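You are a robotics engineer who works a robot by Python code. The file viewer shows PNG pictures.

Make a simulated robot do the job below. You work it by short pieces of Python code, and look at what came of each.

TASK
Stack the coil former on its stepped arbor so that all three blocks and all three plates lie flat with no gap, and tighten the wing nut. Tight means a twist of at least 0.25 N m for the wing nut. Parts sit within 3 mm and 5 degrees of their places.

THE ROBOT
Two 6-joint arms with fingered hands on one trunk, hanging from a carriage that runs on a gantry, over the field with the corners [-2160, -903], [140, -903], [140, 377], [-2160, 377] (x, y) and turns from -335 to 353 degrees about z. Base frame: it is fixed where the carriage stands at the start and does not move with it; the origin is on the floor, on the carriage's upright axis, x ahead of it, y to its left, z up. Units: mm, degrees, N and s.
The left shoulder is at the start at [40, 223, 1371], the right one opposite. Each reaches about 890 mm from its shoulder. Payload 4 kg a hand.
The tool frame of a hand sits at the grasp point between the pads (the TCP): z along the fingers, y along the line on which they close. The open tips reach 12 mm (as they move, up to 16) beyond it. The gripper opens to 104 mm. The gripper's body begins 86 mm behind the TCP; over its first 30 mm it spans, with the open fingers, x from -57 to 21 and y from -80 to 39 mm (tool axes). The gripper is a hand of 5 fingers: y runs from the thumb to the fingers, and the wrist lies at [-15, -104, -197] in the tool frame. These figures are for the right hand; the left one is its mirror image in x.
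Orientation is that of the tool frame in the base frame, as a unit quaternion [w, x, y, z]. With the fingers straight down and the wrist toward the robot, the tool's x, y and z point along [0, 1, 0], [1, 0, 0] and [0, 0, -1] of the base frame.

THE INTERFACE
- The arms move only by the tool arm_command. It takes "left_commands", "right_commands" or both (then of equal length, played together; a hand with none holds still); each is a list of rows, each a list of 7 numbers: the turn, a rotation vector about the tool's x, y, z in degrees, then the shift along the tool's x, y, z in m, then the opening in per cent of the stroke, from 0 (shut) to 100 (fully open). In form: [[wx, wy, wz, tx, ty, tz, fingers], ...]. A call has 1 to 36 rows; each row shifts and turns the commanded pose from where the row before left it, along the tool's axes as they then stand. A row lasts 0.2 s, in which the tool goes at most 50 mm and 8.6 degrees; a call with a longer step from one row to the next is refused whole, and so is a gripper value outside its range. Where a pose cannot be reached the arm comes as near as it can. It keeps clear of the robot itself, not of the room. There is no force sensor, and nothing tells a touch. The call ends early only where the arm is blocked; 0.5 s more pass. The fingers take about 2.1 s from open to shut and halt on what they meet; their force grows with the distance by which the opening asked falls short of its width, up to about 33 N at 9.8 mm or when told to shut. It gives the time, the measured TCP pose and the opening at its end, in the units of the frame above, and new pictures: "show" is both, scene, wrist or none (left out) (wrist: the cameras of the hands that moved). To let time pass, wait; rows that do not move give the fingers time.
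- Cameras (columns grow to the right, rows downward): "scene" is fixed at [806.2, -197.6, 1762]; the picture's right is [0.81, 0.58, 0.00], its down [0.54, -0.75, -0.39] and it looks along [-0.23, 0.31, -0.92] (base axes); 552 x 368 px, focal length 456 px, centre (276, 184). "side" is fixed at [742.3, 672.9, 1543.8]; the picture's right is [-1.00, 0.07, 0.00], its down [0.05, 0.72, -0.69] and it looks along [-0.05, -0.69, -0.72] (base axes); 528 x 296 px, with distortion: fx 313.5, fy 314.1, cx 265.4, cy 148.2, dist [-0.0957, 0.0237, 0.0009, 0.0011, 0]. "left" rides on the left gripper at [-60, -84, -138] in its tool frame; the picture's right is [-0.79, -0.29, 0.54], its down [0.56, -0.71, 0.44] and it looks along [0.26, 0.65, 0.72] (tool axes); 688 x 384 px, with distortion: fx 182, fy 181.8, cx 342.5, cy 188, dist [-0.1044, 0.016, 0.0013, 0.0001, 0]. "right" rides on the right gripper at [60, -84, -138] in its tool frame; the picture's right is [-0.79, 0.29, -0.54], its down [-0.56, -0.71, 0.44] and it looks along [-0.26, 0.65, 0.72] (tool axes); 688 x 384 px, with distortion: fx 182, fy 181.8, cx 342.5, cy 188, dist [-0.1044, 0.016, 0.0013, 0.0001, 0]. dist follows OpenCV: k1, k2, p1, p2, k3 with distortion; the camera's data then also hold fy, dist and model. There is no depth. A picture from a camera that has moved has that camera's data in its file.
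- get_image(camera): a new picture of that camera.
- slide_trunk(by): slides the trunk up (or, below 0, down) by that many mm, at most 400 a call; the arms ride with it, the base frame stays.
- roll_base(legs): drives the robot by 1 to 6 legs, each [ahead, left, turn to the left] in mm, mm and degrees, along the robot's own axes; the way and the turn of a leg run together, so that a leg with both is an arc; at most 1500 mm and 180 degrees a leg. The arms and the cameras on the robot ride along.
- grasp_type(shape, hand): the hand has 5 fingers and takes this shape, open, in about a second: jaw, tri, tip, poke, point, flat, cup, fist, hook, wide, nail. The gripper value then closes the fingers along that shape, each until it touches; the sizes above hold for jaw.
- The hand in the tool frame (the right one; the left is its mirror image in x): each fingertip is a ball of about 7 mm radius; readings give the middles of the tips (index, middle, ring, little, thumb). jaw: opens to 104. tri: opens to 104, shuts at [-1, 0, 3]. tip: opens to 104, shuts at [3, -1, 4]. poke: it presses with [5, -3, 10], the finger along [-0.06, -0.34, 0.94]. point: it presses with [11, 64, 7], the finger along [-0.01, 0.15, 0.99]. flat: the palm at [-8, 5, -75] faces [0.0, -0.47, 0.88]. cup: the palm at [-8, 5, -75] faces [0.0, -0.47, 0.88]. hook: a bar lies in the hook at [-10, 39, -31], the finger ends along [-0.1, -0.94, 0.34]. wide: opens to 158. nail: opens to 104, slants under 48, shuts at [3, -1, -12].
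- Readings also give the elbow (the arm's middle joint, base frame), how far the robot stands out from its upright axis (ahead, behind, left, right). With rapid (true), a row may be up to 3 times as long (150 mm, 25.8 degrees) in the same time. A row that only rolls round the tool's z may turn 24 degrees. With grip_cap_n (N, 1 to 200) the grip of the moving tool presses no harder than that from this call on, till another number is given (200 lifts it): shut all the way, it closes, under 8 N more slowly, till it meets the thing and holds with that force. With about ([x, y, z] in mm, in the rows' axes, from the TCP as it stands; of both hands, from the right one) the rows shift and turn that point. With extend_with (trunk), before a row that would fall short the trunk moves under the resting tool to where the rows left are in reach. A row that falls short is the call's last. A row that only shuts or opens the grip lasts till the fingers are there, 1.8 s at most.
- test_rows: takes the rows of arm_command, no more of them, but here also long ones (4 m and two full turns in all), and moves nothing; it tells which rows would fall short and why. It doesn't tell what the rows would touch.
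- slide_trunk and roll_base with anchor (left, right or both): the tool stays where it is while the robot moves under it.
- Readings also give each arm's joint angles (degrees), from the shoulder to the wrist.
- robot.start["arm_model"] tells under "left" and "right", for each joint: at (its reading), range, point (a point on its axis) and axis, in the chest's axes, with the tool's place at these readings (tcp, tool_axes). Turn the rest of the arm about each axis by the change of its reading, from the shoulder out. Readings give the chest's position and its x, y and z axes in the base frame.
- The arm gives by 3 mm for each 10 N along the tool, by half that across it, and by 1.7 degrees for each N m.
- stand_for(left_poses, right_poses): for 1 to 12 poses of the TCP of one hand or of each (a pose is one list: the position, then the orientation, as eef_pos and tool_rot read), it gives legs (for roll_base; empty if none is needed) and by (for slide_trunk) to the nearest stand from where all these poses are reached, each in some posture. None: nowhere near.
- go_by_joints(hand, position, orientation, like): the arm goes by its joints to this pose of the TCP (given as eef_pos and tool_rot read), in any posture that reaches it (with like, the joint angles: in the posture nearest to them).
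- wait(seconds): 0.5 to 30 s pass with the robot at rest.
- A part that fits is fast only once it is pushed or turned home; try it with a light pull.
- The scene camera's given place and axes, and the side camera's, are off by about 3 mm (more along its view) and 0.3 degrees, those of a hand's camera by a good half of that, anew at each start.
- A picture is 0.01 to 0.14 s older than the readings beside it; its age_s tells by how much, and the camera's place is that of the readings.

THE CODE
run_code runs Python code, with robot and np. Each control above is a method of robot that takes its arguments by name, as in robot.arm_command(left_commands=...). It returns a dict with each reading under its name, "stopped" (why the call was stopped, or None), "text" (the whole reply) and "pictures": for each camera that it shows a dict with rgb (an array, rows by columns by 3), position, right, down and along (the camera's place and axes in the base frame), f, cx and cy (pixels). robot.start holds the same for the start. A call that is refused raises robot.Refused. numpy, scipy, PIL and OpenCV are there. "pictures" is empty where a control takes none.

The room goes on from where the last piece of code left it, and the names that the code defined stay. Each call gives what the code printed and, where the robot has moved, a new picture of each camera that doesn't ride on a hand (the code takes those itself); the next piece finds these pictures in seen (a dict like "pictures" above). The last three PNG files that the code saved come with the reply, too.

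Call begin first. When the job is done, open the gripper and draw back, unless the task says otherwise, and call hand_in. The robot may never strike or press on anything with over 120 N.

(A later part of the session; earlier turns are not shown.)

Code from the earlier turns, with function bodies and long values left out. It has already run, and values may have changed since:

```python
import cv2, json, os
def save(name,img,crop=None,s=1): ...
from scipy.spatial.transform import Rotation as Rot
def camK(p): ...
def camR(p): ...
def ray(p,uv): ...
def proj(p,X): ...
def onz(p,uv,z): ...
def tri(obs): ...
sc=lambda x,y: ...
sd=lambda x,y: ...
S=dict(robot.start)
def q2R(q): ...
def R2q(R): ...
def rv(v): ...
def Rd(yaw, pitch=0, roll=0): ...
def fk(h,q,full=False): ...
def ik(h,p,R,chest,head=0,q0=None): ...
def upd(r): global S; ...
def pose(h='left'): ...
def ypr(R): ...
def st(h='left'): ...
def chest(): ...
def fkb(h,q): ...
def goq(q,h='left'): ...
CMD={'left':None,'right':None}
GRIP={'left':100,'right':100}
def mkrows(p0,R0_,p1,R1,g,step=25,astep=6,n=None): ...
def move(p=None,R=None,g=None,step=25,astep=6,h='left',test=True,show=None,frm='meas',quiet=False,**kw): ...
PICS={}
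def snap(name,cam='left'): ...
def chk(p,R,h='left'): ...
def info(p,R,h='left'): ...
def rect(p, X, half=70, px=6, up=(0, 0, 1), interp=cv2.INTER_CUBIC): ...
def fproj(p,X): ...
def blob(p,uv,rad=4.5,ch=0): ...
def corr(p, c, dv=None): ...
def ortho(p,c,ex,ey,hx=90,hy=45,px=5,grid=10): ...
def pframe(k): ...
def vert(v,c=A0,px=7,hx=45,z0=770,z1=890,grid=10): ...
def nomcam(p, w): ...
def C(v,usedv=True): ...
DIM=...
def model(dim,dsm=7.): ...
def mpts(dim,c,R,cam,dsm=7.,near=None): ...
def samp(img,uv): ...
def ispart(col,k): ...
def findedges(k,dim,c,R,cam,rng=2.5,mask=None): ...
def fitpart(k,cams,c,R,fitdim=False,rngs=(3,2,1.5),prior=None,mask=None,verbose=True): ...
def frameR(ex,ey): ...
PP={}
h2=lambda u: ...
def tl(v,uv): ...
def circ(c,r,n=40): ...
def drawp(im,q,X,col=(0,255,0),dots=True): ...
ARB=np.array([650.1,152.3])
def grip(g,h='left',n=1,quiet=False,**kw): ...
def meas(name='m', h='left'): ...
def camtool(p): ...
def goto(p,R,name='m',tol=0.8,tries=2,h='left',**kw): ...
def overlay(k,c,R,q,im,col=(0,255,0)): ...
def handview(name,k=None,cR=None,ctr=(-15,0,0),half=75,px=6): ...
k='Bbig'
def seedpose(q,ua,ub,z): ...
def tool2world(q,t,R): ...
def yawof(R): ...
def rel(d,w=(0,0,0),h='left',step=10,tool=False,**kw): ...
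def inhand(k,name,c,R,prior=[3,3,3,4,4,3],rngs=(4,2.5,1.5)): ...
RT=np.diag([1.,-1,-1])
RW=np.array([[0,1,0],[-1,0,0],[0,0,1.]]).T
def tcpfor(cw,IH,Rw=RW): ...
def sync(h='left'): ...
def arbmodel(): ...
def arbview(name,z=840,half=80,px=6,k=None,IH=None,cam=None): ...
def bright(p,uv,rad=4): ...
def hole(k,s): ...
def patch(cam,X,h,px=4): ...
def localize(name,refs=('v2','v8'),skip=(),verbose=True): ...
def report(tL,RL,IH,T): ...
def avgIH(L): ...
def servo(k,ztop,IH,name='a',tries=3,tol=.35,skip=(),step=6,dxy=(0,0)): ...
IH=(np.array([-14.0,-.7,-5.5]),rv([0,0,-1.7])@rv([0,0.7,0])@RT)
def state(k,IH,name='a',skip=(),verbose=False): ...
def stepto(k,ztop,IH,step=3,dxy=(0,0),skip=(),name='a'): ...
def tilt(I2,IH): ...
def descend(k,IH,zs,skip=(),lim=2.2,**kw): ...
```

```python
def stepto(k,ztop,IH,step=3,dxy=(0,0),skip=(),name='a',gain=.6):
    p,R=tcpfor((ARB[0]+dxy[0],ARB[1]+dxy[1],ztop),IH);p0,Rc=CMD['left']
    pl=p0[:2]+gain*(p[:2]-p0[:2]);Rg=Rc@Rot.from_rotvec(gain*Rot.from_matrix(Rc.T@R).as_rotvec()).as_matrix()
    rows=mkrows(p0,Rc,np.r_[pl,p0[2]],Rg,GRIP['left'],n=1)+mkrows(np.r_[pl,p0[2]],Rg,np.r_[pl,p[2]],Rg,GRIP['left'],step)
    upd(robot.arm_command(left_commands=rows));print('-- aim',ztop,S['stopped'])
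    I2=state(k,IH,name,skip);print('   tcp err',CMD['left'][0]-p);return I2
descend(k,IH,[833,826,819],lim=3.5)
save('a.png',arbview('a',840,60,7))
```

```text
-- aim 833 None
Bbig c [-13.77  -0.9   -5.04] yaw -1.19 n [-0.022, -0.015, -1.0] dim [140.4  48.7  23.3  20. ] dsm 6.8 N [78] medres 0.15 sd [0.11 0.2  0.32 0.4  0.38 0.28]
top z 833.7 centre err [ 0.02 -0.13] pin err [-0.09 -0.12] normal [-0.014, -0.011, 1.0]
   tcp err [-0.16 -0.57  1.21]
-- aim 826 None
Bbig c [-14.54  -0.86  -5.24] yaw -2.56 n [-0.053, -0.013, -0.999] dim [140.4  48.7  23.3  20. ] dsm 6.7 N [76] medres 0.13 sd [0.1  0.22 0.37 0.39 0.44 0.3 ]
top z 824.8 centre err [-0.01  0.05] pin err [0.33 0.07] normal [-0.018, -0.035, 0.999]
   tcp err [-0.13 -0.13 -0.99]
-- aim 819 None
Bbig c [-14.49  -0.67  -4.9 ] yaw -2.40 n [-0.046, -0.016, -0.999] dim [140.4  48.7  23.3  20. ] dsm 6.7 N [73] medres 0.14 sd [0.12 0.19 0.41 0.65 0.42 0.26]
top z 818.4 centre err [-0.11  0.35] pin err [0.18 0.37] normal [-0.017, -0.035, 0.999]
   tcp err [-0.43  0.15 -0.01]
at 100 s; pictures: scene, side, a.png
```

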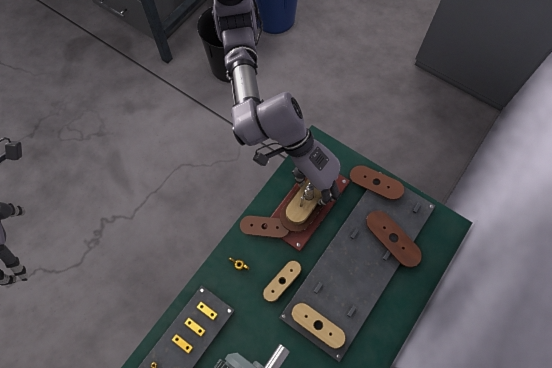

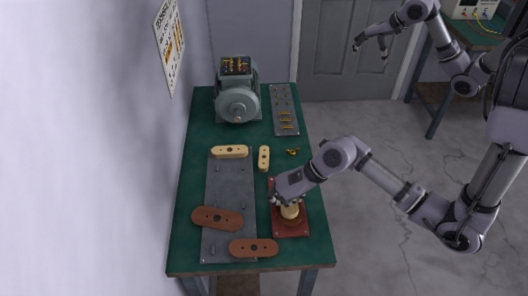

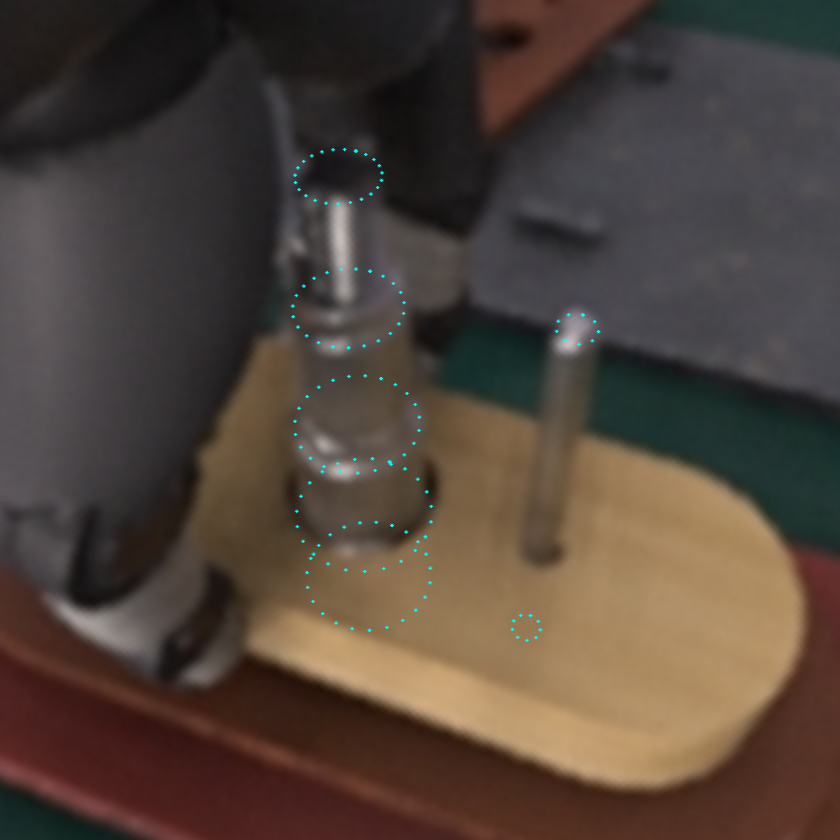

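```python
descend(k,IH,[812.5],lim=3.5)
grip(72)
sync();rel((0,0,100),step=20)
move((700,170,905),Rd(0),frm='cmd');meas('c1');localize('c1')
c,R,_,_=fitpart(k,[C('c1')],(ARB[0],ARB[1],811),RW,prior=[1,1,3,3,3,3])
save('a.png',arbview('c1',820,90,5))
```

```text
-- aim 812.5 None
Bbig c [-13.71  -0.84  -5.23] yaw -1.17 n [-0.017, -0.002, -1.0] dim [140.4  48.7  23.3  20. ] dsm 6.9 N [70] medres 0.15 sd [0.1  0.21 0.36 0.72 0.47 0.33]
top z 812.7 centre err [0.73 0.01] pin err [0.35 0.01] normal [-0.002, -0.006, 1.0]
   tcp err [ 0.87 -0.39  0.46]
72 open 73.6 [[-10.0, 44.3, 4.7], [10.6, 45.3, 4.5], [25.7, -6.3, -55.7], [41.6, -8.7, -62.2], [0.0, -44.5, 2.4]] [652.2, 166.0, 807.8] None
t 105.0 left [652.4 167.2 904.3] yaw,zx,zy [-1.78  0.07 -0.57] open 73.9 q [-6.5, 3.7, 0.0, 127.4, -20.8, -92.4, 38.3] stop None
t 105.9 left [701.1 169.2 903.7] yaw,zx,zy [ 0.16  0.   -0.32] open 73.9 q [-1.9, 11.9, 0.0, 120.8, -14.6, -92.7, 44.1] stop None
loc [-0.01 -0.01 -0.06  0.1  -0.25 -0.3 ] ['scr1', 'scr2', 'scr3', 'Psm_a', 'Psm_b', 'Bsm_a', 'Bsm_b', 'Bsm_c', 'Bmid_c'] rms 0.63
Bbig c [651.22 151.78 811.21] yaw 88.89 n [0.025, -0.026, 0.999] dim [140.4  48.7  23.3  20. ] dsm 7.0 N [116] medres 0.17 sd [0.1  0.1  0.3  0.47 0.39 0.12]
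at 106 s; pictures: scene, side, a.png
```

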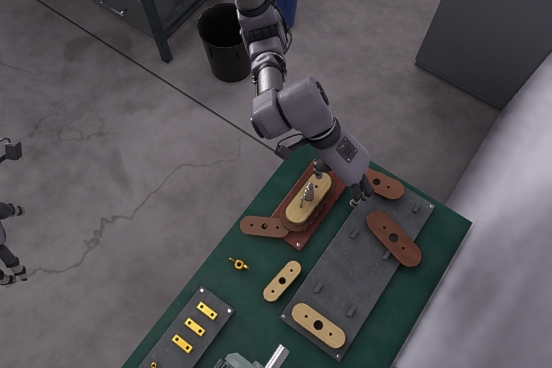

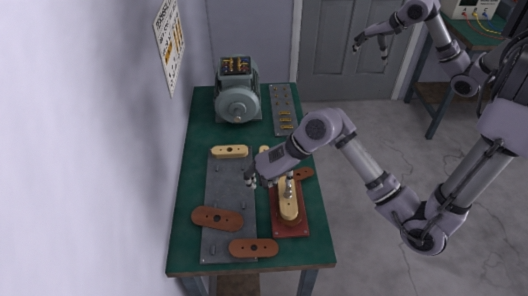

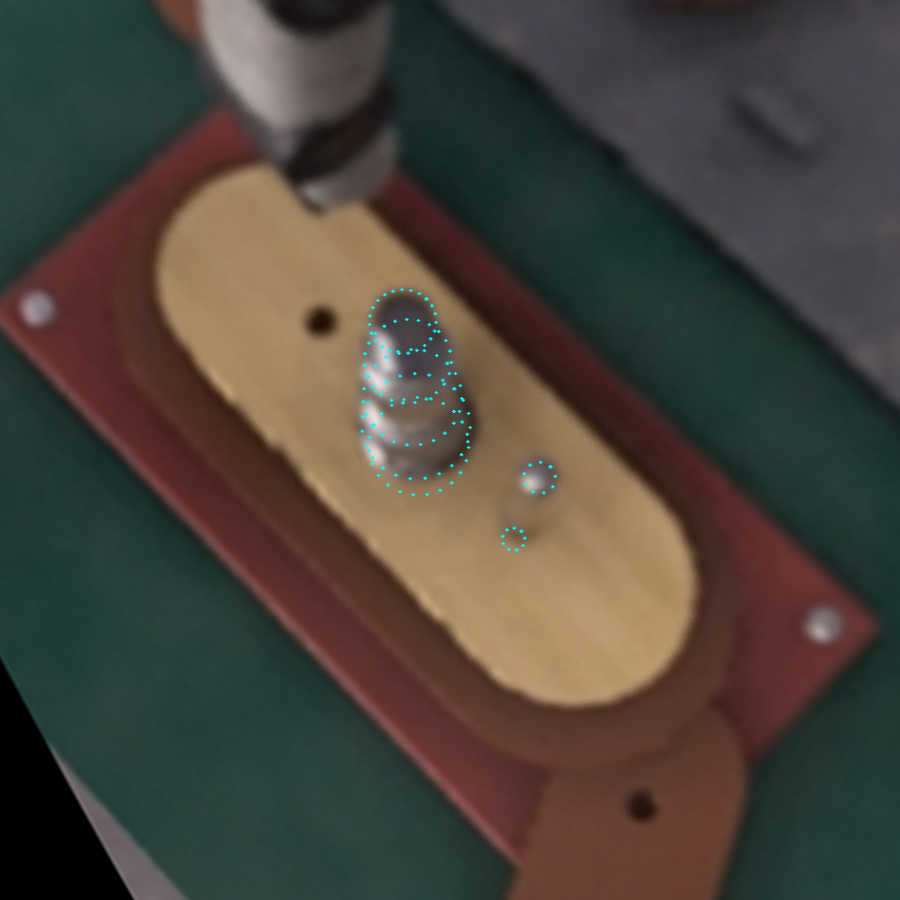

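```python
k='Pbig';c,Rp=PP[k]
def graspR(Rp):
    return Rp@RT
Rg=graspR(Rp);print(ypr(Rg));pg=c+Rp[:,0]*36
info(pg,Rg);info(pg+[0,0,40],Rg)
move((800,150,915),Rd(-70),frm='cmd')
move(pg+[0,0,100],Rg,frm='cmd')
t,Rm=goto(pg+[0,0,50],Rg,'h',tries=0)
c2,R2,_,E=fitpart(k,[C('h')],c,Rp,prior=[3,3,2,2,2,2]);print(c2-c)
save('a.png',PICS['h']['rgb'],None,2)
save('b.png',np.hstack([ortho(C(v),(820,200,769),(1,0,0),(0,1,0),120,130,3.2) for v in('v6','h')]))
```

```text
[-106.22   -1.67   -7.86]
q [  46.83   34.85    0.     21.35   68.07  -77.15 -105.07] 26.2 19.4 elbow [ 615.38  302.85 1121.53] wrist [901.16 303.66 973.08] cam [857.92 298.26 902.4 ]
q [  50.25   36.12    0.     21.4    67.01  -82.41 -102.84] 13.9 19.4 elbow [ 624.3   302.79 1138.19] wrist [ 917.9   304.67 1005.98] cam [857.92 298.26 942.4 ]
t 109.3 left [798.8 151.  913.8] yaw,zx,zy [-69.85   0.     0.  ] open 73.9 q [7.4, 45.1, 0.0, 102.7, 57.1, -70.5, -16.0] stop None
t 111.9 left [889.  183.1 878.7] yaw,zx,zy [-105.95   -1.72   -8.21] open 73.9 q [49.1, 38.8, 0.0, 32.3, 69.6, -90.7, -93.8] stop None
goto [888.3  182.83 828.08] err [  0.97  -0.68 -39.3 ] [ 0.28 -0.2  -0.2 ] q [56.6, 37.5, 0.0, 18.6, 64.8, -88.5, -101.1] None
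Pbig c [854.   192.92 778.15] yaw -15.44 n [0.021, 0.143, 0.989] dim [150.6  59.2  21.3   3.5] dsm 5.6 N [132] medres 0.14 sd [0.11 0.15 0.34 0.56 0.33 0.15]
[0.28 0.08 0.44]
at 113 s; pictures: scene, side, a.png, b.png
```

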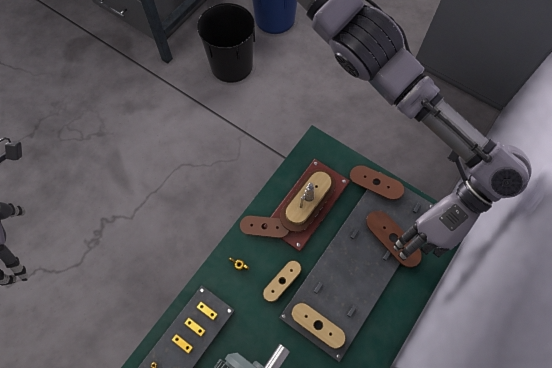

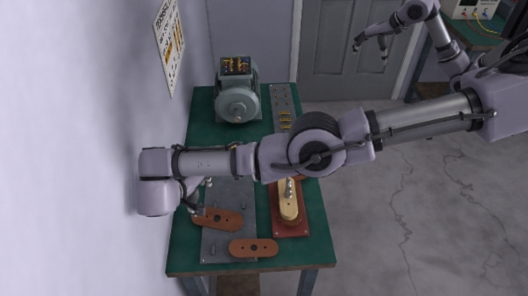

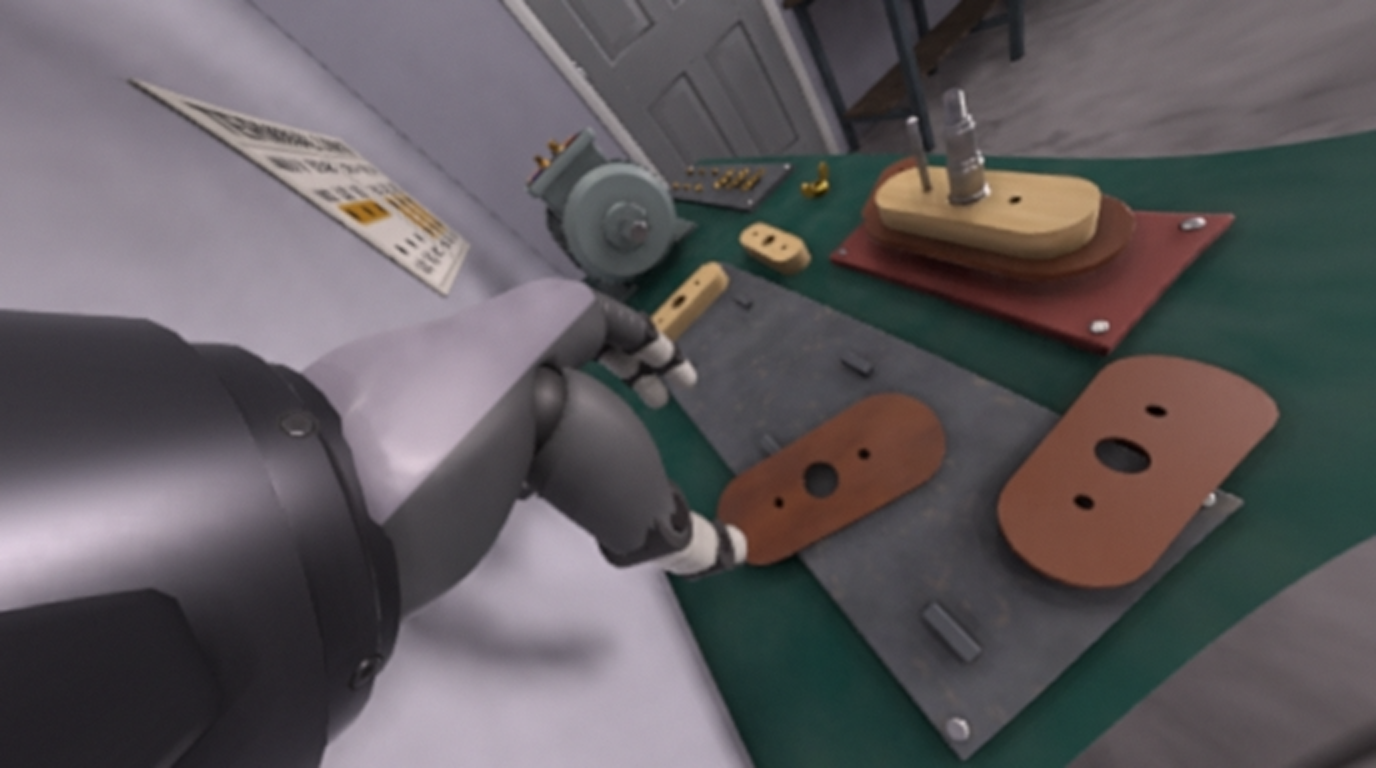

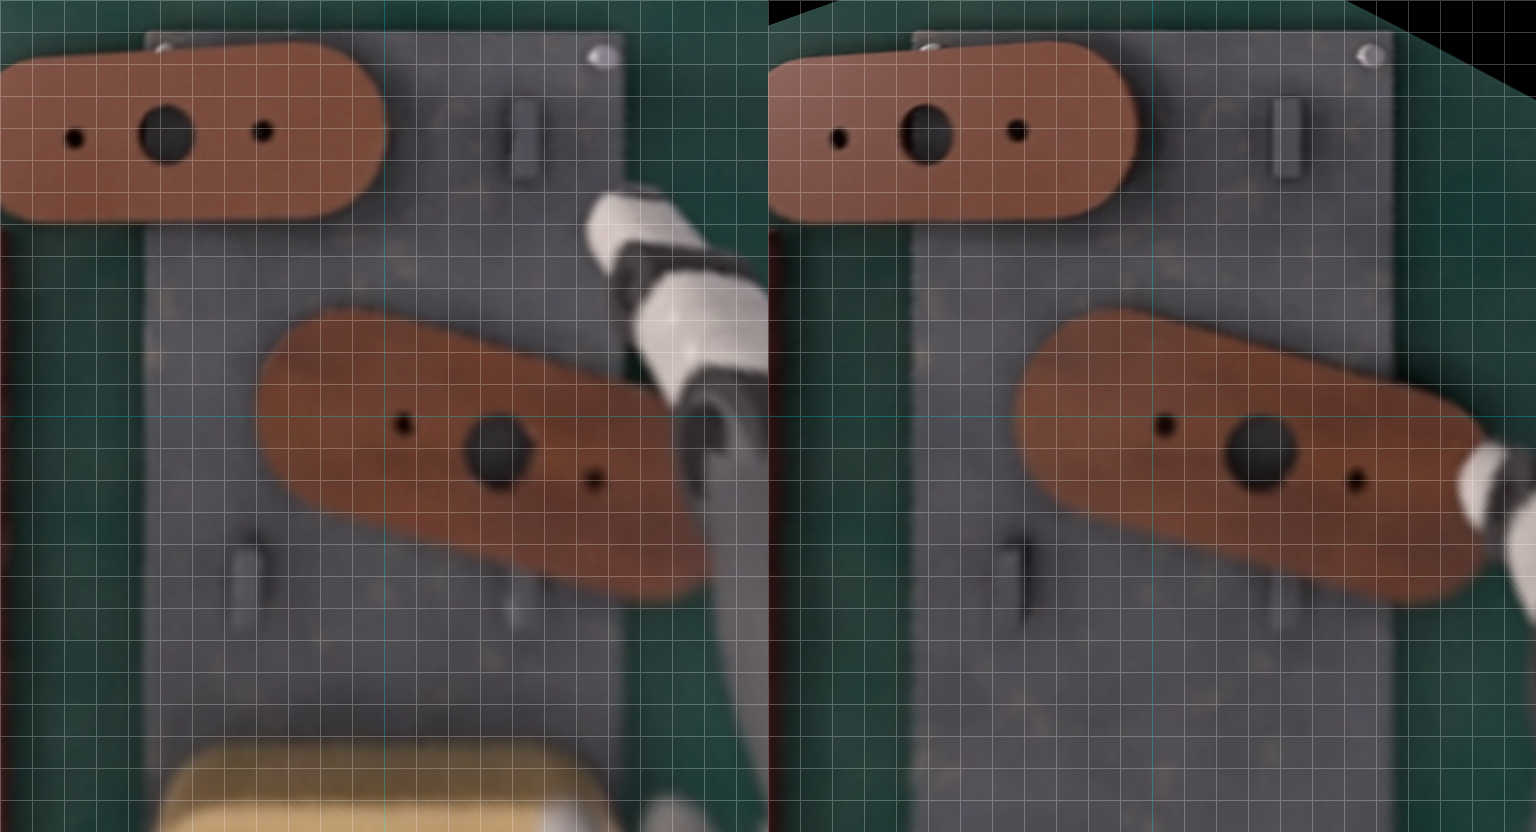

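```python
print(tri([(C('v1'),h2((541,212))),(C('v4'),h2((415,287))),(C('v6'),h2((447,208))),(C('v7'),h2((549,162))),(C('h'),h2((447,294)))]))
print(S['chest position'],S['robot x, y, heading'],S['stands out'],S['left_elbow'])
ch,hd=chest()
def infoat(p,R,ch,hd,q0=None):
    q,e,m=ik('left',p,R,np.array(ch,float),hd,q0 or S['left_joint angles']);Rc=rv([0,0,hd]);pts=fk('left',q,True)[2]@Rc.T+ch
    return 'q %s e %.0f m %.0f elbow %s wrist %s'%(q.round(),e,m,pts[3].round(),pts[5].round())
for dz,h_,y in [(0,-45,192),(-80,-45,192),(-130,-45,192),(-40,-60,230),(0,-60,230),(-60,-55,230)]:
    cc=[135,y,ch[2]+dz];print(dz,h_,y)
    for s in (39,15): print('  ',s,infoat(c+Rp[:,0]*s,Rg,cc,h_,[30,30,0,60,60,-75,-70]))
    print('   arb',infoat((650,167,915),Rd(0),cc,h_,[-5,3,0,125,-22,-93,38]))
    print('   arb',infoat((650,167,815),Rd(0),cc,h_,[-5,3,0,125,-22,-93,38]))
```

```text
(array([ 985.71, -127.09,  959.99]), [array([0.3, 0.3]), array([-1.4, -0.4]), array([ 0.2, -0.8]), array([0.1, 0.1]), array([0.2, 0.8])])
[130.4, 193.0, 1289.5] [132.4, 191.6, -44.7] [603.0, 94.0, 708.0, 386.0] [635.5, 298.0, 1164.9]
0 -45 192
   39 q [  47.   35.    0.   21.   68.  -78. -105.] e 24 m 19 elbow [ 621.  302. 1119.] wrist [907. 303. 972.]
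   15 q [  46.   36.    0.   22.   70.  -80. -105.] e 10 m 20 elbow [ 619.  306. 1116.] wrist [903. 310. 964.]
   arb q [ -5.   1.   0. 129. -24. -95.  37.] e 0 m 15 elbow [324. 328. 944.] wrist [ 546.  182. 1112.]
   arb q [-12.   1.   0. 115. -25. -76.  46.] e 0 m 24 elbow [293. 357. 947.] wrist [ 546.  182. 1012.]
-80 -45 192
   39 q [  54.   38.    0.   21.   66.  -88. -100.] e 1 m 19 elbow [ 638.  301. 1074.] wrist [939. 304. 959.]
   15 q [ 35.  41.   0.  50.  78. -89. -86.] e 0 m 26 elbow [ 604.  360. 1015.] wrist [917. 311. 959.]
   arb q [   6.    2.    0.  136.  -26. -112.   29.] e 0 m 3 elbow [373. 284. 870.] wrist [ 546.  182. 1112.]
   arb q [ -7.   1.   0. 127. -24. -91.  39.] e 0 m 17 elbow [315. 336. 864.] wrist [ 546.  182. 1012.]
-130 -45 192
   39 q [ 43.  42.   0.  47.  74. -93. -84.] e 0 m 22 elbow [622. 344. 992.] wrist [940. 304. 959.]
   15 q [ 32.  45.   0.  61.  82. -91. -77.] e 0 m 24 elbow [603. 384. 971.] wrist [917. 311. 959.]
   arb q [  15.    2.    0.  138.  -27. -122.   24.] e 0 m -7 elbow [414. 248. 835.] wrist [ 546.  182. 1112.]
   arb q [  -2.    1.    0.  132.  -25. -101.   34.] e 0 m 12 elbow [340. 314. 815.] wrist [ 546.  182. 1012.]
-40 -60 230
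   39 q [ 24.  53.   0.  40.  94. -79. -93.] e 0 m 36 elbow [ 642.  349. 1074.] wrist [940. 304. 959.]
   15 q [  9.  58.   0.  55. 104. -72. -87.] e 0 m 43 elbow [ 629.  401. 1072.] wrist [917. 311. 959.]
   arb q [ -17.   28.    0.  142.   -9. -110.   68.] e 0 m 2 elbow [459. 439. 950.] wrist [ 546.  182. 1112.]
   arb q [-23.  18.   0. 127. -18. -89.  67.] e 0 m 17 elbow [392. 446. 936.] wrist [ 546.  182. 1012.]
0 -60 230
   39 q [  34.   49.    0.   22.   86.  -78. -105.] e 7 m 20 elbow [ 649.  304. 1119.] wrist [931. 304. 963.]
   15 q [ 18.  52.   0.  41.  97. -75. -96.] e 0 m 39 elbow [ 629.  359. 1096.] wrist [917. 311. 959.]
   arb q [ -20.   24.    0.  136.  -13. -101.   67.] e 0 m 8 elbow [428. 444. 983.] wrist [ 546.  182. 1112.]
   arb q [-24.  15.   0. 121. -20. -82.  68.] e 0 m 23 elbow [375. 443. 973.] wrist [ 546.  182. 1012.]
-60 -55 230
   39 q [ 32.  48.   0.  41.  85. -83. -90.] e 0 m 32 elbow [ 635.  352. 1051.] wrist [940. 304. 959.]
   15 q [ 19.  52.   0.  57.  93. -78. -83.] e 0 m 37 elbow [ 618.  401. 1039.] wrist [917. 311. 959.]
   arb q [  -4.   14.    0.  139.  -19. -113.   48.] e 0 m 2 elbow [412. 365. 894.] wrist [ 546.  182. 1112.]
   arb q [-14.  10.   0. 127. -22. -92.  55.] e 0 m 17 elbow [358. 404. 894.] wrist [ 546.  182. 1012.]
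at 113 s; pictures: none, as the robot has not moved
```

```python
q=S['left_joint angles'];Rc=rv([0,0,hd]);pts=fk('left',q,True)[2]@Rc.T+ch;print(pts[5],pts[6])
sdv=seen['side'];scv=seen['scene']
print(proj(sdv,pts[5]),proj(scv,pts[5]))
for u in [(138,185),(139,210),(140,152)]: print(onz(sdv,u,pts[5][2]-9)+[3,6,9])
for u in [(530,182),(528,165),(522,195)]: print(onz(scv,u,pts[5][2]-9)+[3,6,9])
save('a.png',np.hstack([cv2.resize(sdv['rgb'][110:260,100:250],None,fx=5,fy=5,interpolation=cv2.INTER_CUBIC),cv2.resize(scv['rgb'][120:270,400:550],None,fx=5,fy=5,interpolation=cv2.INTER_CUBIC)]))
```

```text
[ 936.6   306.64 1046.94] [ 926.12  268.95 1008.31]
[153.41 195.49] [507.69 166.14]
[ 980.05  277.8  1046.94]
[ 965.47  338.74 1046.94]
[ 995.48  183.79 1046.94]
[ 985.31  313.56 1046.94]
[ 969.18  341.84 1046.94]
[ 984.13  283.02 1046.94]
at 113 s; pictures: a.png
```

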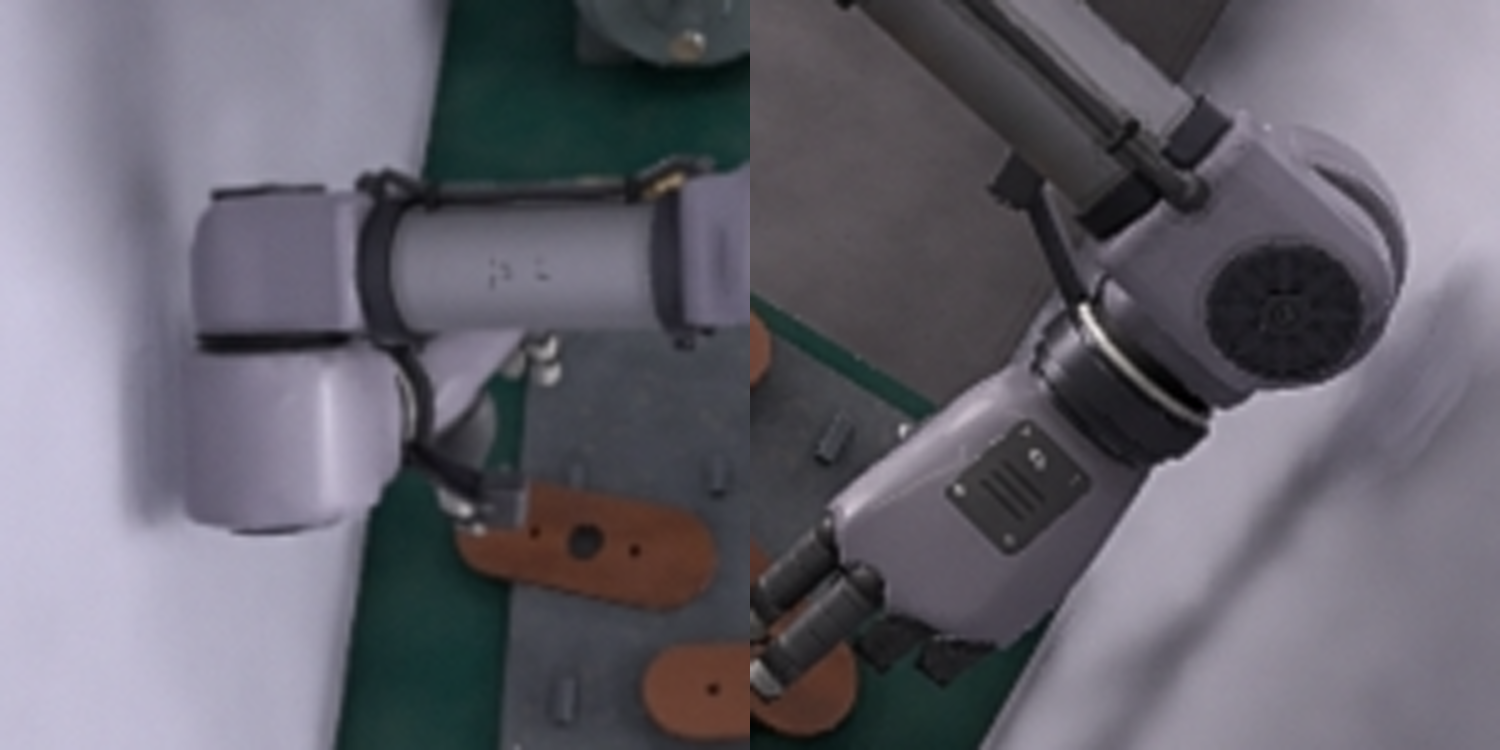

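```python
sync();rel((-42,11,10),step=15)
upd(robot.slide_trunk(by=-50,anchor='left'));st();print(S['chest position'])
PP[k]=(c2,R2);c,Rp=PP[k]
Rg=Rd(yawof(Rp)-90,-3.2);pg=c-6*Rp[:,0];pg[2]=780.2;info(pg,Rg);print(ypr(Rg))
grip(78,quiet=True)
sync();t,Rm=goto(pg+[0,0,22],Rg,'h',tries=1)
c2,R2,_,E=fitpart(k,[C('h')],c,Rp,prior=[3,3,2,2,2,2]);print(c2-c,'in tool',Rm.T@(c2-t),S['left_fingertips'])
save('a.png',handview('h',k,(Rm.T@(c2-t),Rm.T@R2),(-10,0,20),85,5)[0])
```

```text
t 115.4 left [844.5 193.9 873.6] yaw,zx,zy [-105.93   -1.79   -7.85] open 73.9 q [26.4, 44.7, 0.0, 63.6, 83.5, -87.0, -78.3] stop None
t 116.9 left [845.2 194.5 873.2] yaw,zx,zy [-105.94   -1.67   -7.87] open 73.9 q [25.8, 48.8, 0.0, 71.1, 87.1, -88.7, -71.4] stop None
[130.2, 192.9, 1240.4]
q [ 29.89  39.63   0.    55.67  73.39 -86.22 -82.38] 0.0 28.8 elbow [ 582.68  367.14 1025.76] wrist [893.45 301.65 971.29] cam [814.76 298.75 913.3 ]
[-105.44   -0.85   -3.08]
goto [848.22 194.51 802.2 ] err [-0.38 -0.18 -0.46] [-0.3   0.11 -0.2 ] q [28.4, 41.3, 0.0, 61.0, 74.8, -87.3, -78.2] None
Pbig c [853.89 191.09 776.19] yaw -16.32 n [0.047, 0.146, 0.988] dim [150.6  59.2  21.3   3.5] dsm 5.8 N [89] medres 0.21 sd [0.11 0.3  0.49 0.64 0.89 0.48]
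[-0.11 -1.83 -1.96] in tool [ 6.05  0.76 26.54] [[-10.2, 46.6, 3.7], [10.6, 46.8, 4.4], [25.9, -8.0, -55.7], [41.6, -10.6, -62.6], [0.3, -49.5, 3.4]]
at 120 s; pictures: scene, side, a.png
```

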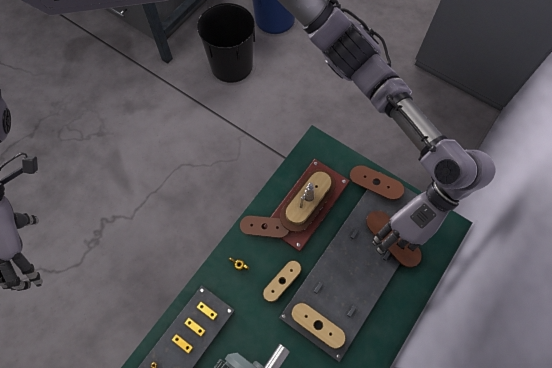

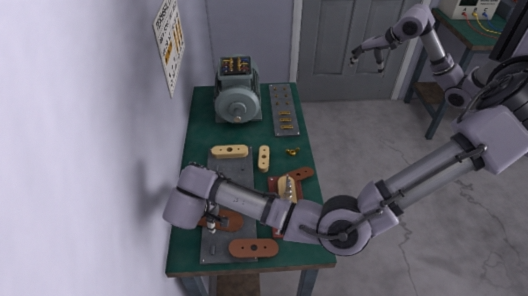

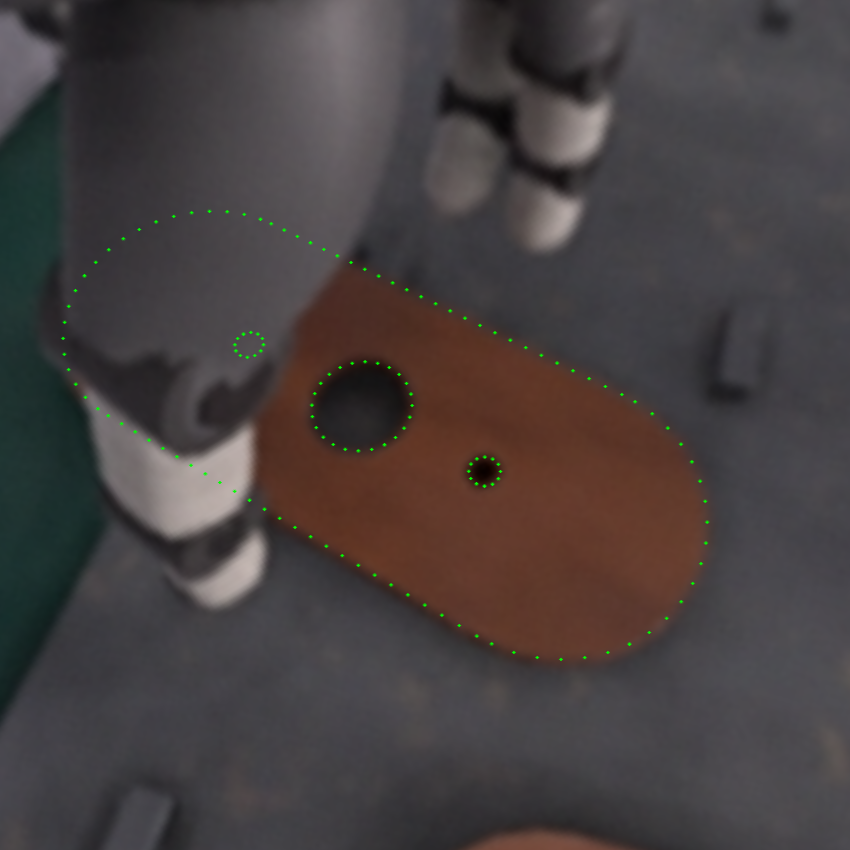

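```python
grip(70,quiet=True)
CMD['left']=(t,Rm)
t,Rm=goto(pg,Rg,'h',tries=1,step=6);print(S['left_fingertips'])
grip(0,grip_cap_n=8)
t,Rm=meas('g');print(t,S['left_opening'],S['left_fingertips'])
IH=inhand(k,'g',Rm.T@(c-t),Rm.T@Rp,prior=[3,3,1,2,2,3]);print(t+Rm@IH[0],(Rm@IH[1])[:,2])
save('a.png',np.hstack([handview('h',k,(Rm.T@(c-t),Rm.T@Rp),(-10,0,0),70,5.5)[0],handview('g',k,IH,(-10,0,0),70,5.5)[0]]))
```

```text
goto [848.22 194.51 780.2 ] err [-0.85 -0.35 -1.4 ] [-0.26  0.25 -0.06] q [29.5, 39.7, 0.0, 56.5, 73.3, -86.0, -81.9] None
[[-8.9, 44.1, 4.3], [10.2, 43.3, 3.7], [25.5, -7.9, -54.7], [42.3, -8.3, -62.2], [0.3, -44.1, 3.7]]
0 open 45.7 [[-6.8, 22.2, 4.9], [9.7, 25.1, 4.4], [25.5, -7.9, -54.7], [42.3, -8.3, -62.2], [0.3, -40.8, 2.8]] [849.8, 195.3, 781.8] None
[848.89 194.92 781.61] 44.5 [[-7.1, 20.2, 4.0], [9.8, 22.9, 3.9], [25.7, -6.4, -56.1], [41.8, -9.1, -62.9], [0.3, -40.8, 2.8]]
Pbig c [ 5.38 -7.06  9.43] yaw -0.74 n [-0.014, 0.059, -0.998] dim [150.6  59.2  21.3   3.5] dsm 6.4 N [87] medres 0.19 sd [0.09 0.13 0.24 0.39 0.24 0.16]
[855.84 199.76 771.82] [-0.02  0.    1.  ]
at 127 s; pictures: scene, side, a.png
```

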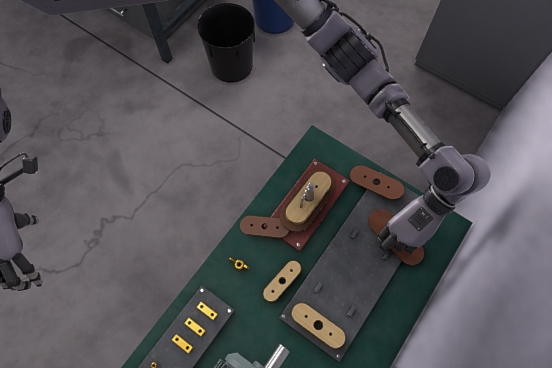

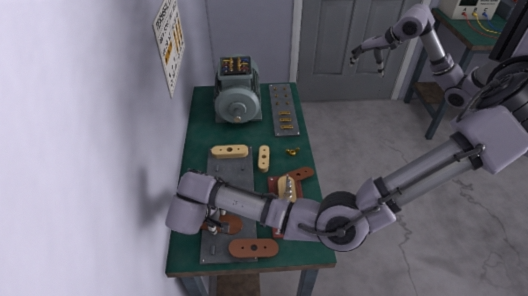

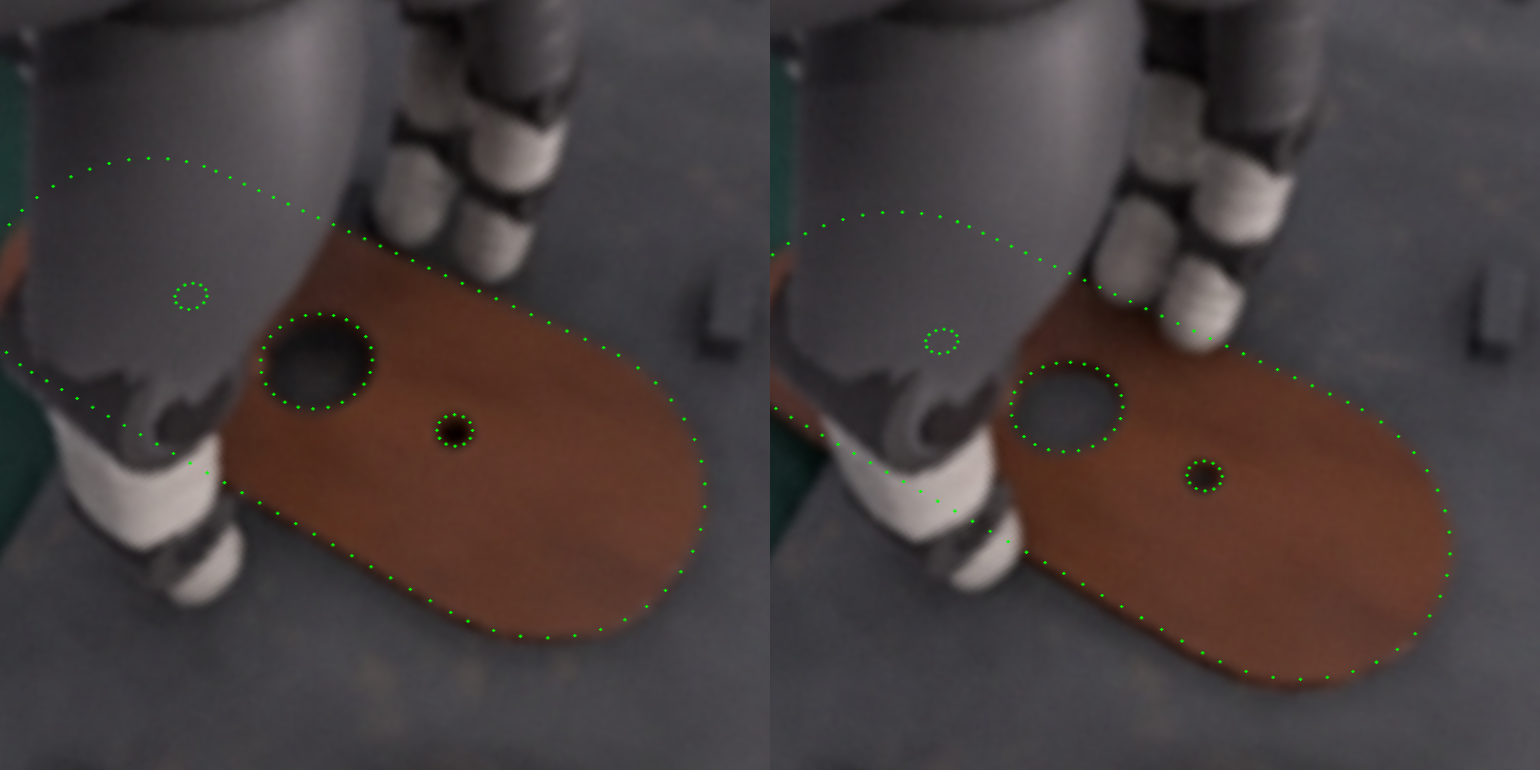

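```python
CMD['left']=(t,Rm);GRIP['left']=0
cP=t+Rm@IH[0];RP=Rm@IH[1]
grip(70)
rel((0,0,35));meas('h')
move(CMD['left'][0]+[-10,-45,25],Rd(-90),frm='cmd');meas('h2')
cP,RP,dim,E=fitpart(k,[C('h'),C('h2')],cP,RP,prior=[5,5,3,2,2,3])
cP,RP,dim,E=fitpart(k,[C('h'),C('h2')],cP,RP,True)
PP[k]=(cP,RP)
im,q=rect(C('h2'),cP,90,5);im=im.copy();overlay(k,cP,RP,q,im);save('a.png',im)
```

```text
70 open 80.2 [[-10.3, 43.9, 4.5], [10.1, 42.8, 4.0], [25.7, -6.4, -56.1], [42.2, -9.2, -62.8], [0.1, -52.1, 3.0]] [848.5, 196.8, 781.2] None
t 133.1 left [846.6 195.6 813.8] yaw,zx,zy [-105.43   -0.73   -3.72] open 75.5 q [27.1, 42.8, 0.0, 63.7, 77.3, -87.5, -76.8] stop None
t 134.6 left [838.9 149.  838.9] yaw,zx,zy [-90.    -0.23  -0.23] open 73.4 q [22.5, 40.2, 0.0, 80.0, 67.1, -81.0, -50.3] stop None
Pbig c [853.86 195.95 773.  ] yaw -14.38 n [-0.012, -0.009, 1.0] dim [150.6  59.2  21.3   3.5] dsm 6.0 N [97, 117] medres 0.21 sd [0.07 0.05 0.15 0.41 0.16 0.08]
Pbig c [853.95 195.99 772.8 ] yaw -14.43 n [-0.009, 0.005, 1.0] dim [150.61  59.21  22.19   1.41] dsm 6.0 N [98, 116] medres 0.18 sd [0.09 0.08 0.21 0.48 0.18 0.09]
at 135 s; pictures: scene, side, a.png
```

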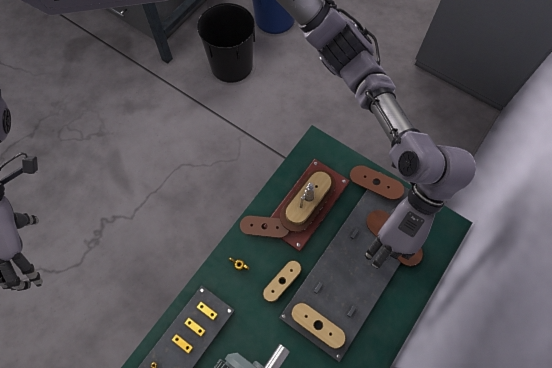

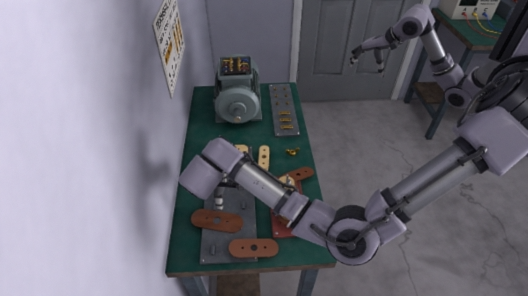

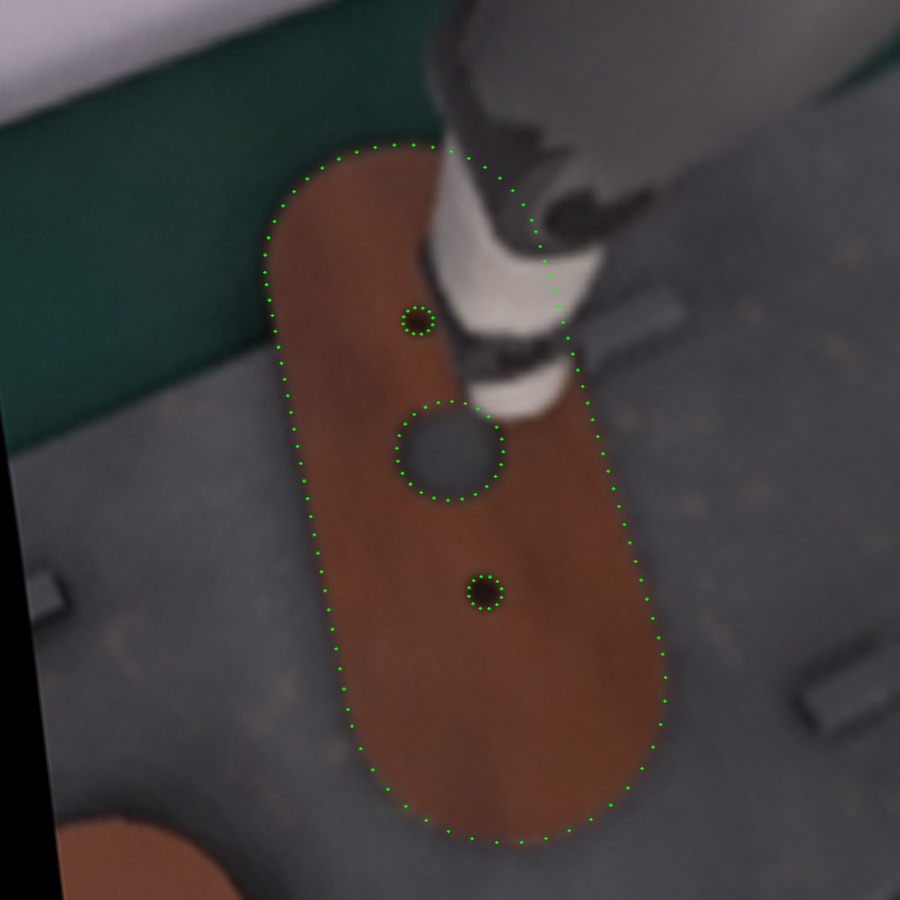

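```python
c,Rp=PP[k];Rg=Rd(yawof(Rp)-90);pg=c-5*Rp[:,0];pg[2]=780.3
sync();move(pg+[0,0,25],Rg,frm='cmd');grip(66)
t,Rm=goto(pg+[0,0,5],Rg,'h',tries=2,step=6,tol=.5)
CMD['left']=(t,Rm);move(pg,Rg,frm='cmd',step=3)
t,Rm=meas('h');print(t,ypr(Rm),S['left_fingertips'])
grip(0,grip_cap_n=5)
t,Rm=meas('g');print(t,S['left_opening'],S['left_fingertips'])
IH=inhand(k,'g',Rm.T@(c-t),Rm.T@Rp,prior=[3,3,1,2,2,3]);print(t+Rm@IH[0],(Rm@IH[1])[:,2])
save('a.png',handview('g',k,IH,(-10,0,0),70,5.5)[0])
```

```text
t 136.6 left [848.6 197.5 806.3] yaw,zx,zy [-104.36   -0.16   -0.33] open 73.4 q [27.6, 41.4, 0.0, 63.8, 72.4, -87.8, -75.1] stop None
66 open 68.2 [[-8.4, 41.6, 4.5], [10.3, 42.0, 4.1], [26.2, -7.0, -55.0], [42.3, -9.8, -62.0], [0.3, -41.4, 2.9]] [848.3, 197.2, 806.2] None
goto [849.11 197.24 785.3 ] err [0.41 0.85 0.46] [-0.23  0.22  0.04] q [28.3, 39.5, 0.0, 59.9, 70.1, -86.1, -78.3] None
t 142.0 left [849.6 198.6 780.3] yaw,zx,zy [-104.48   -0.26   -0.2 ] open 67.1 q [29.1, 39.3, 0.0, 57.9, 70.3, -86.0, -79.6] stop None
[849.29 198.51 780.21] [-104.32   -0.12   -0.13] [[-9.2, 42.0, 3.6], [10.3, 42.0, 4.1], [26.2, -7.0, -55.0], [42.3, -9.8, -62.0], [0.3, -41.4, 2.9]]
0 open 53.4 [[-8.8, 34.3, 4.0], [10.5, 32.4, 4.3], [26.2, -7.0, -55.0], [42.3, -9.8, -62.0], [0.3, -33.7, 3.1]] [849.3, 198.5, 780.5] None
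[850.5  199.26 781.01] 48.9 [[-7.6, 31.9, 3.1], [9.7, 31.3, 2.7], [26.3, -7.2, -58.3], [42.3, -10.0, -63.9], [0.0, -29.9, 2.1]]
Pbig c [5.   0.42 9.69] yaw -1.07 n [-0.024, -0.004, -1.0] dim [150.6  59.2  21.3   3.5] dsm 5.9 N [82] medres 0.17 sd [0.1  0.15 0.26 0.46 0.33 0.16]
[855.21 197.61 771.3 ] [-0.02  0.01  1.  ]
at 144 s; pictures: scene, side, a.png
```

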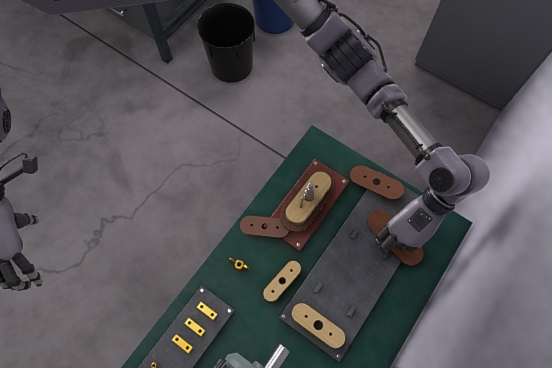

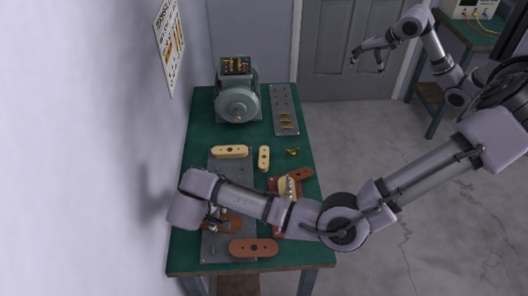

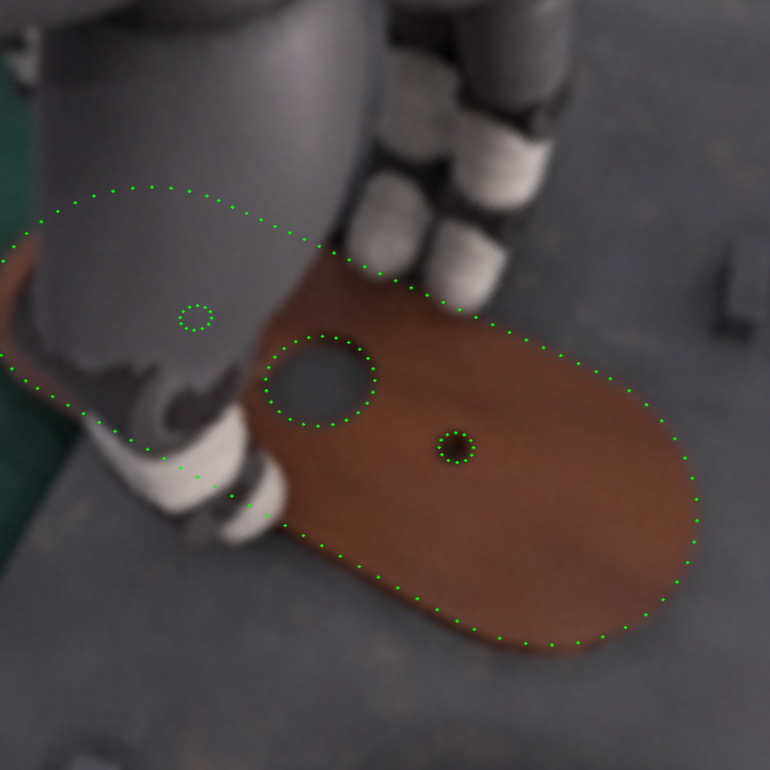

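```python
CMD['left']=(t,Rm);cP=t+Rm@IH[0];RP=Rm@IH[1]
grip(62)
rel((0,0,14));grip(28,grip_cap_n=25)
t,Rm=meas('h');cP,RP,_,_=fitpart(k,[C('h')],np.r_[cP[:2],772.3],rv([0,0,yawof(RP)]),prior=[5,5,.5,.3,.3,3])
yw=yawof(RP);Rg=Rd(yw-90);pg=cP-15*RP[:,0];pg[2]=772.3+11+3
CMD['left']=(t,Rm);t,Rm=goto(pg,Rg,'h',tries=1,step=6)
CMD['left']=(t,Rm);rel((0,0,781.0-t[2]),step=3)
t,Rm=meas('h');print(t,S['left_fingertips'])
CMD['left']=(np.r_[t[:2],t[2]],Rm)
# first half of the slide
rel((16,2,0),(0,0,10),step=3,astep=2)
t,Rm=meas('g');print(t,S['left_fingertips'])
IH=inhand(k,'g',(15,0,10),RT,prior=[5,5,1,1,1,5],rngs=(6,4,2,1.5));print(t+Rm@IH[0],yawof(Rm@IH[1]))
save('a.png',handview('g',k,IH,(-10,0,0),70,5.5)[0])
```

```text
62 open 67.0 [[-8.4, 39.5, 3.7], [9.5, 40.4, 4.2], [25.5, -7.3, -55.3], [42.5, -10.1, -61.9], [0.1, -41.9, 2.6]] [850.6, 198.7, 781.3] None
t 145.7 left [848.8 197.8 794.2] yaw,zx,zy [-104.25   -0.01   -0.11] open 65.8 q [28.4, 40.3, 0.0, 60.9, 71.1, -87.0, -77.3] stop None
28 open 28.3 [[-6.5, 19.9, 4.3], [10.2, 20.1, 2.8], [26.6, -6.5, -56.4], [41.7, -9.3, -61.2], [0.7, -18.8, 2.2]] [848.7, 198.1, 794.1] None
Pbig c [857.26 211.15 772.36] yaw -14.57 n [-0.01, -0.004, 1.0] dim [150.6  59.2  21.3   3.5] dsm 6.1 N [58] medres 0.10 sd [0.1  0.14 0.34 0.59 0.29 0.25]
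goto [842.74 214.92 786.3 ] err [ 0.21 -0.94  1.2 ] [-0.12  0.1   0.05] q [24.8, 42.1, 0.0, 63.1, 73.6, -85.7, -77.7] None
t 151.1 left [842.8 215.2 783.3] yaw,zx,zy [-104.7     0.11   -0.01] open 30.0 q [24.8, 42.0, 0.0, 62.7, 73.6, -85.6, -78.1] stop None
[843.96 215.64 783.98] [[-7.4, 21.8, 4.5], [9.6, 20.8, 4.0], [25.5, -7.3, -55.3], [42.1, -10.6, -60.3], [-0.1, -21.3, 3.5]]
t 153.3 left [860.6 216.9 785.1] yaw,zx,zy [-94.59   0.01   0.23] open 28.7 q [24.1, 42.6, 0.0, 62.9, 72.6, -79.7, -69.9] stop None
[859.94 216.52 784.26] [[-7.4, 21.8, 4.5], [9.6, 20.8, 4.0], [25.5, -7.3, -55.3], [42.1, -10.6, -60.3], [-0.1, -21.3, 3.5]]
Pbig c [ 5.64  3.19 12.12] yaw 8.43 n [-0.007, 0.003, -1.0] dim [150.6  59.2  21.3   3.5] dsm 6.3 N [64] medres 0.18 sd [0.11 0.18 0.38 0.51 0.4  0.28]
[865.3  212.94 772.12] -12.975877390036006
at 154 s; pictures: scene, side, a.png
```

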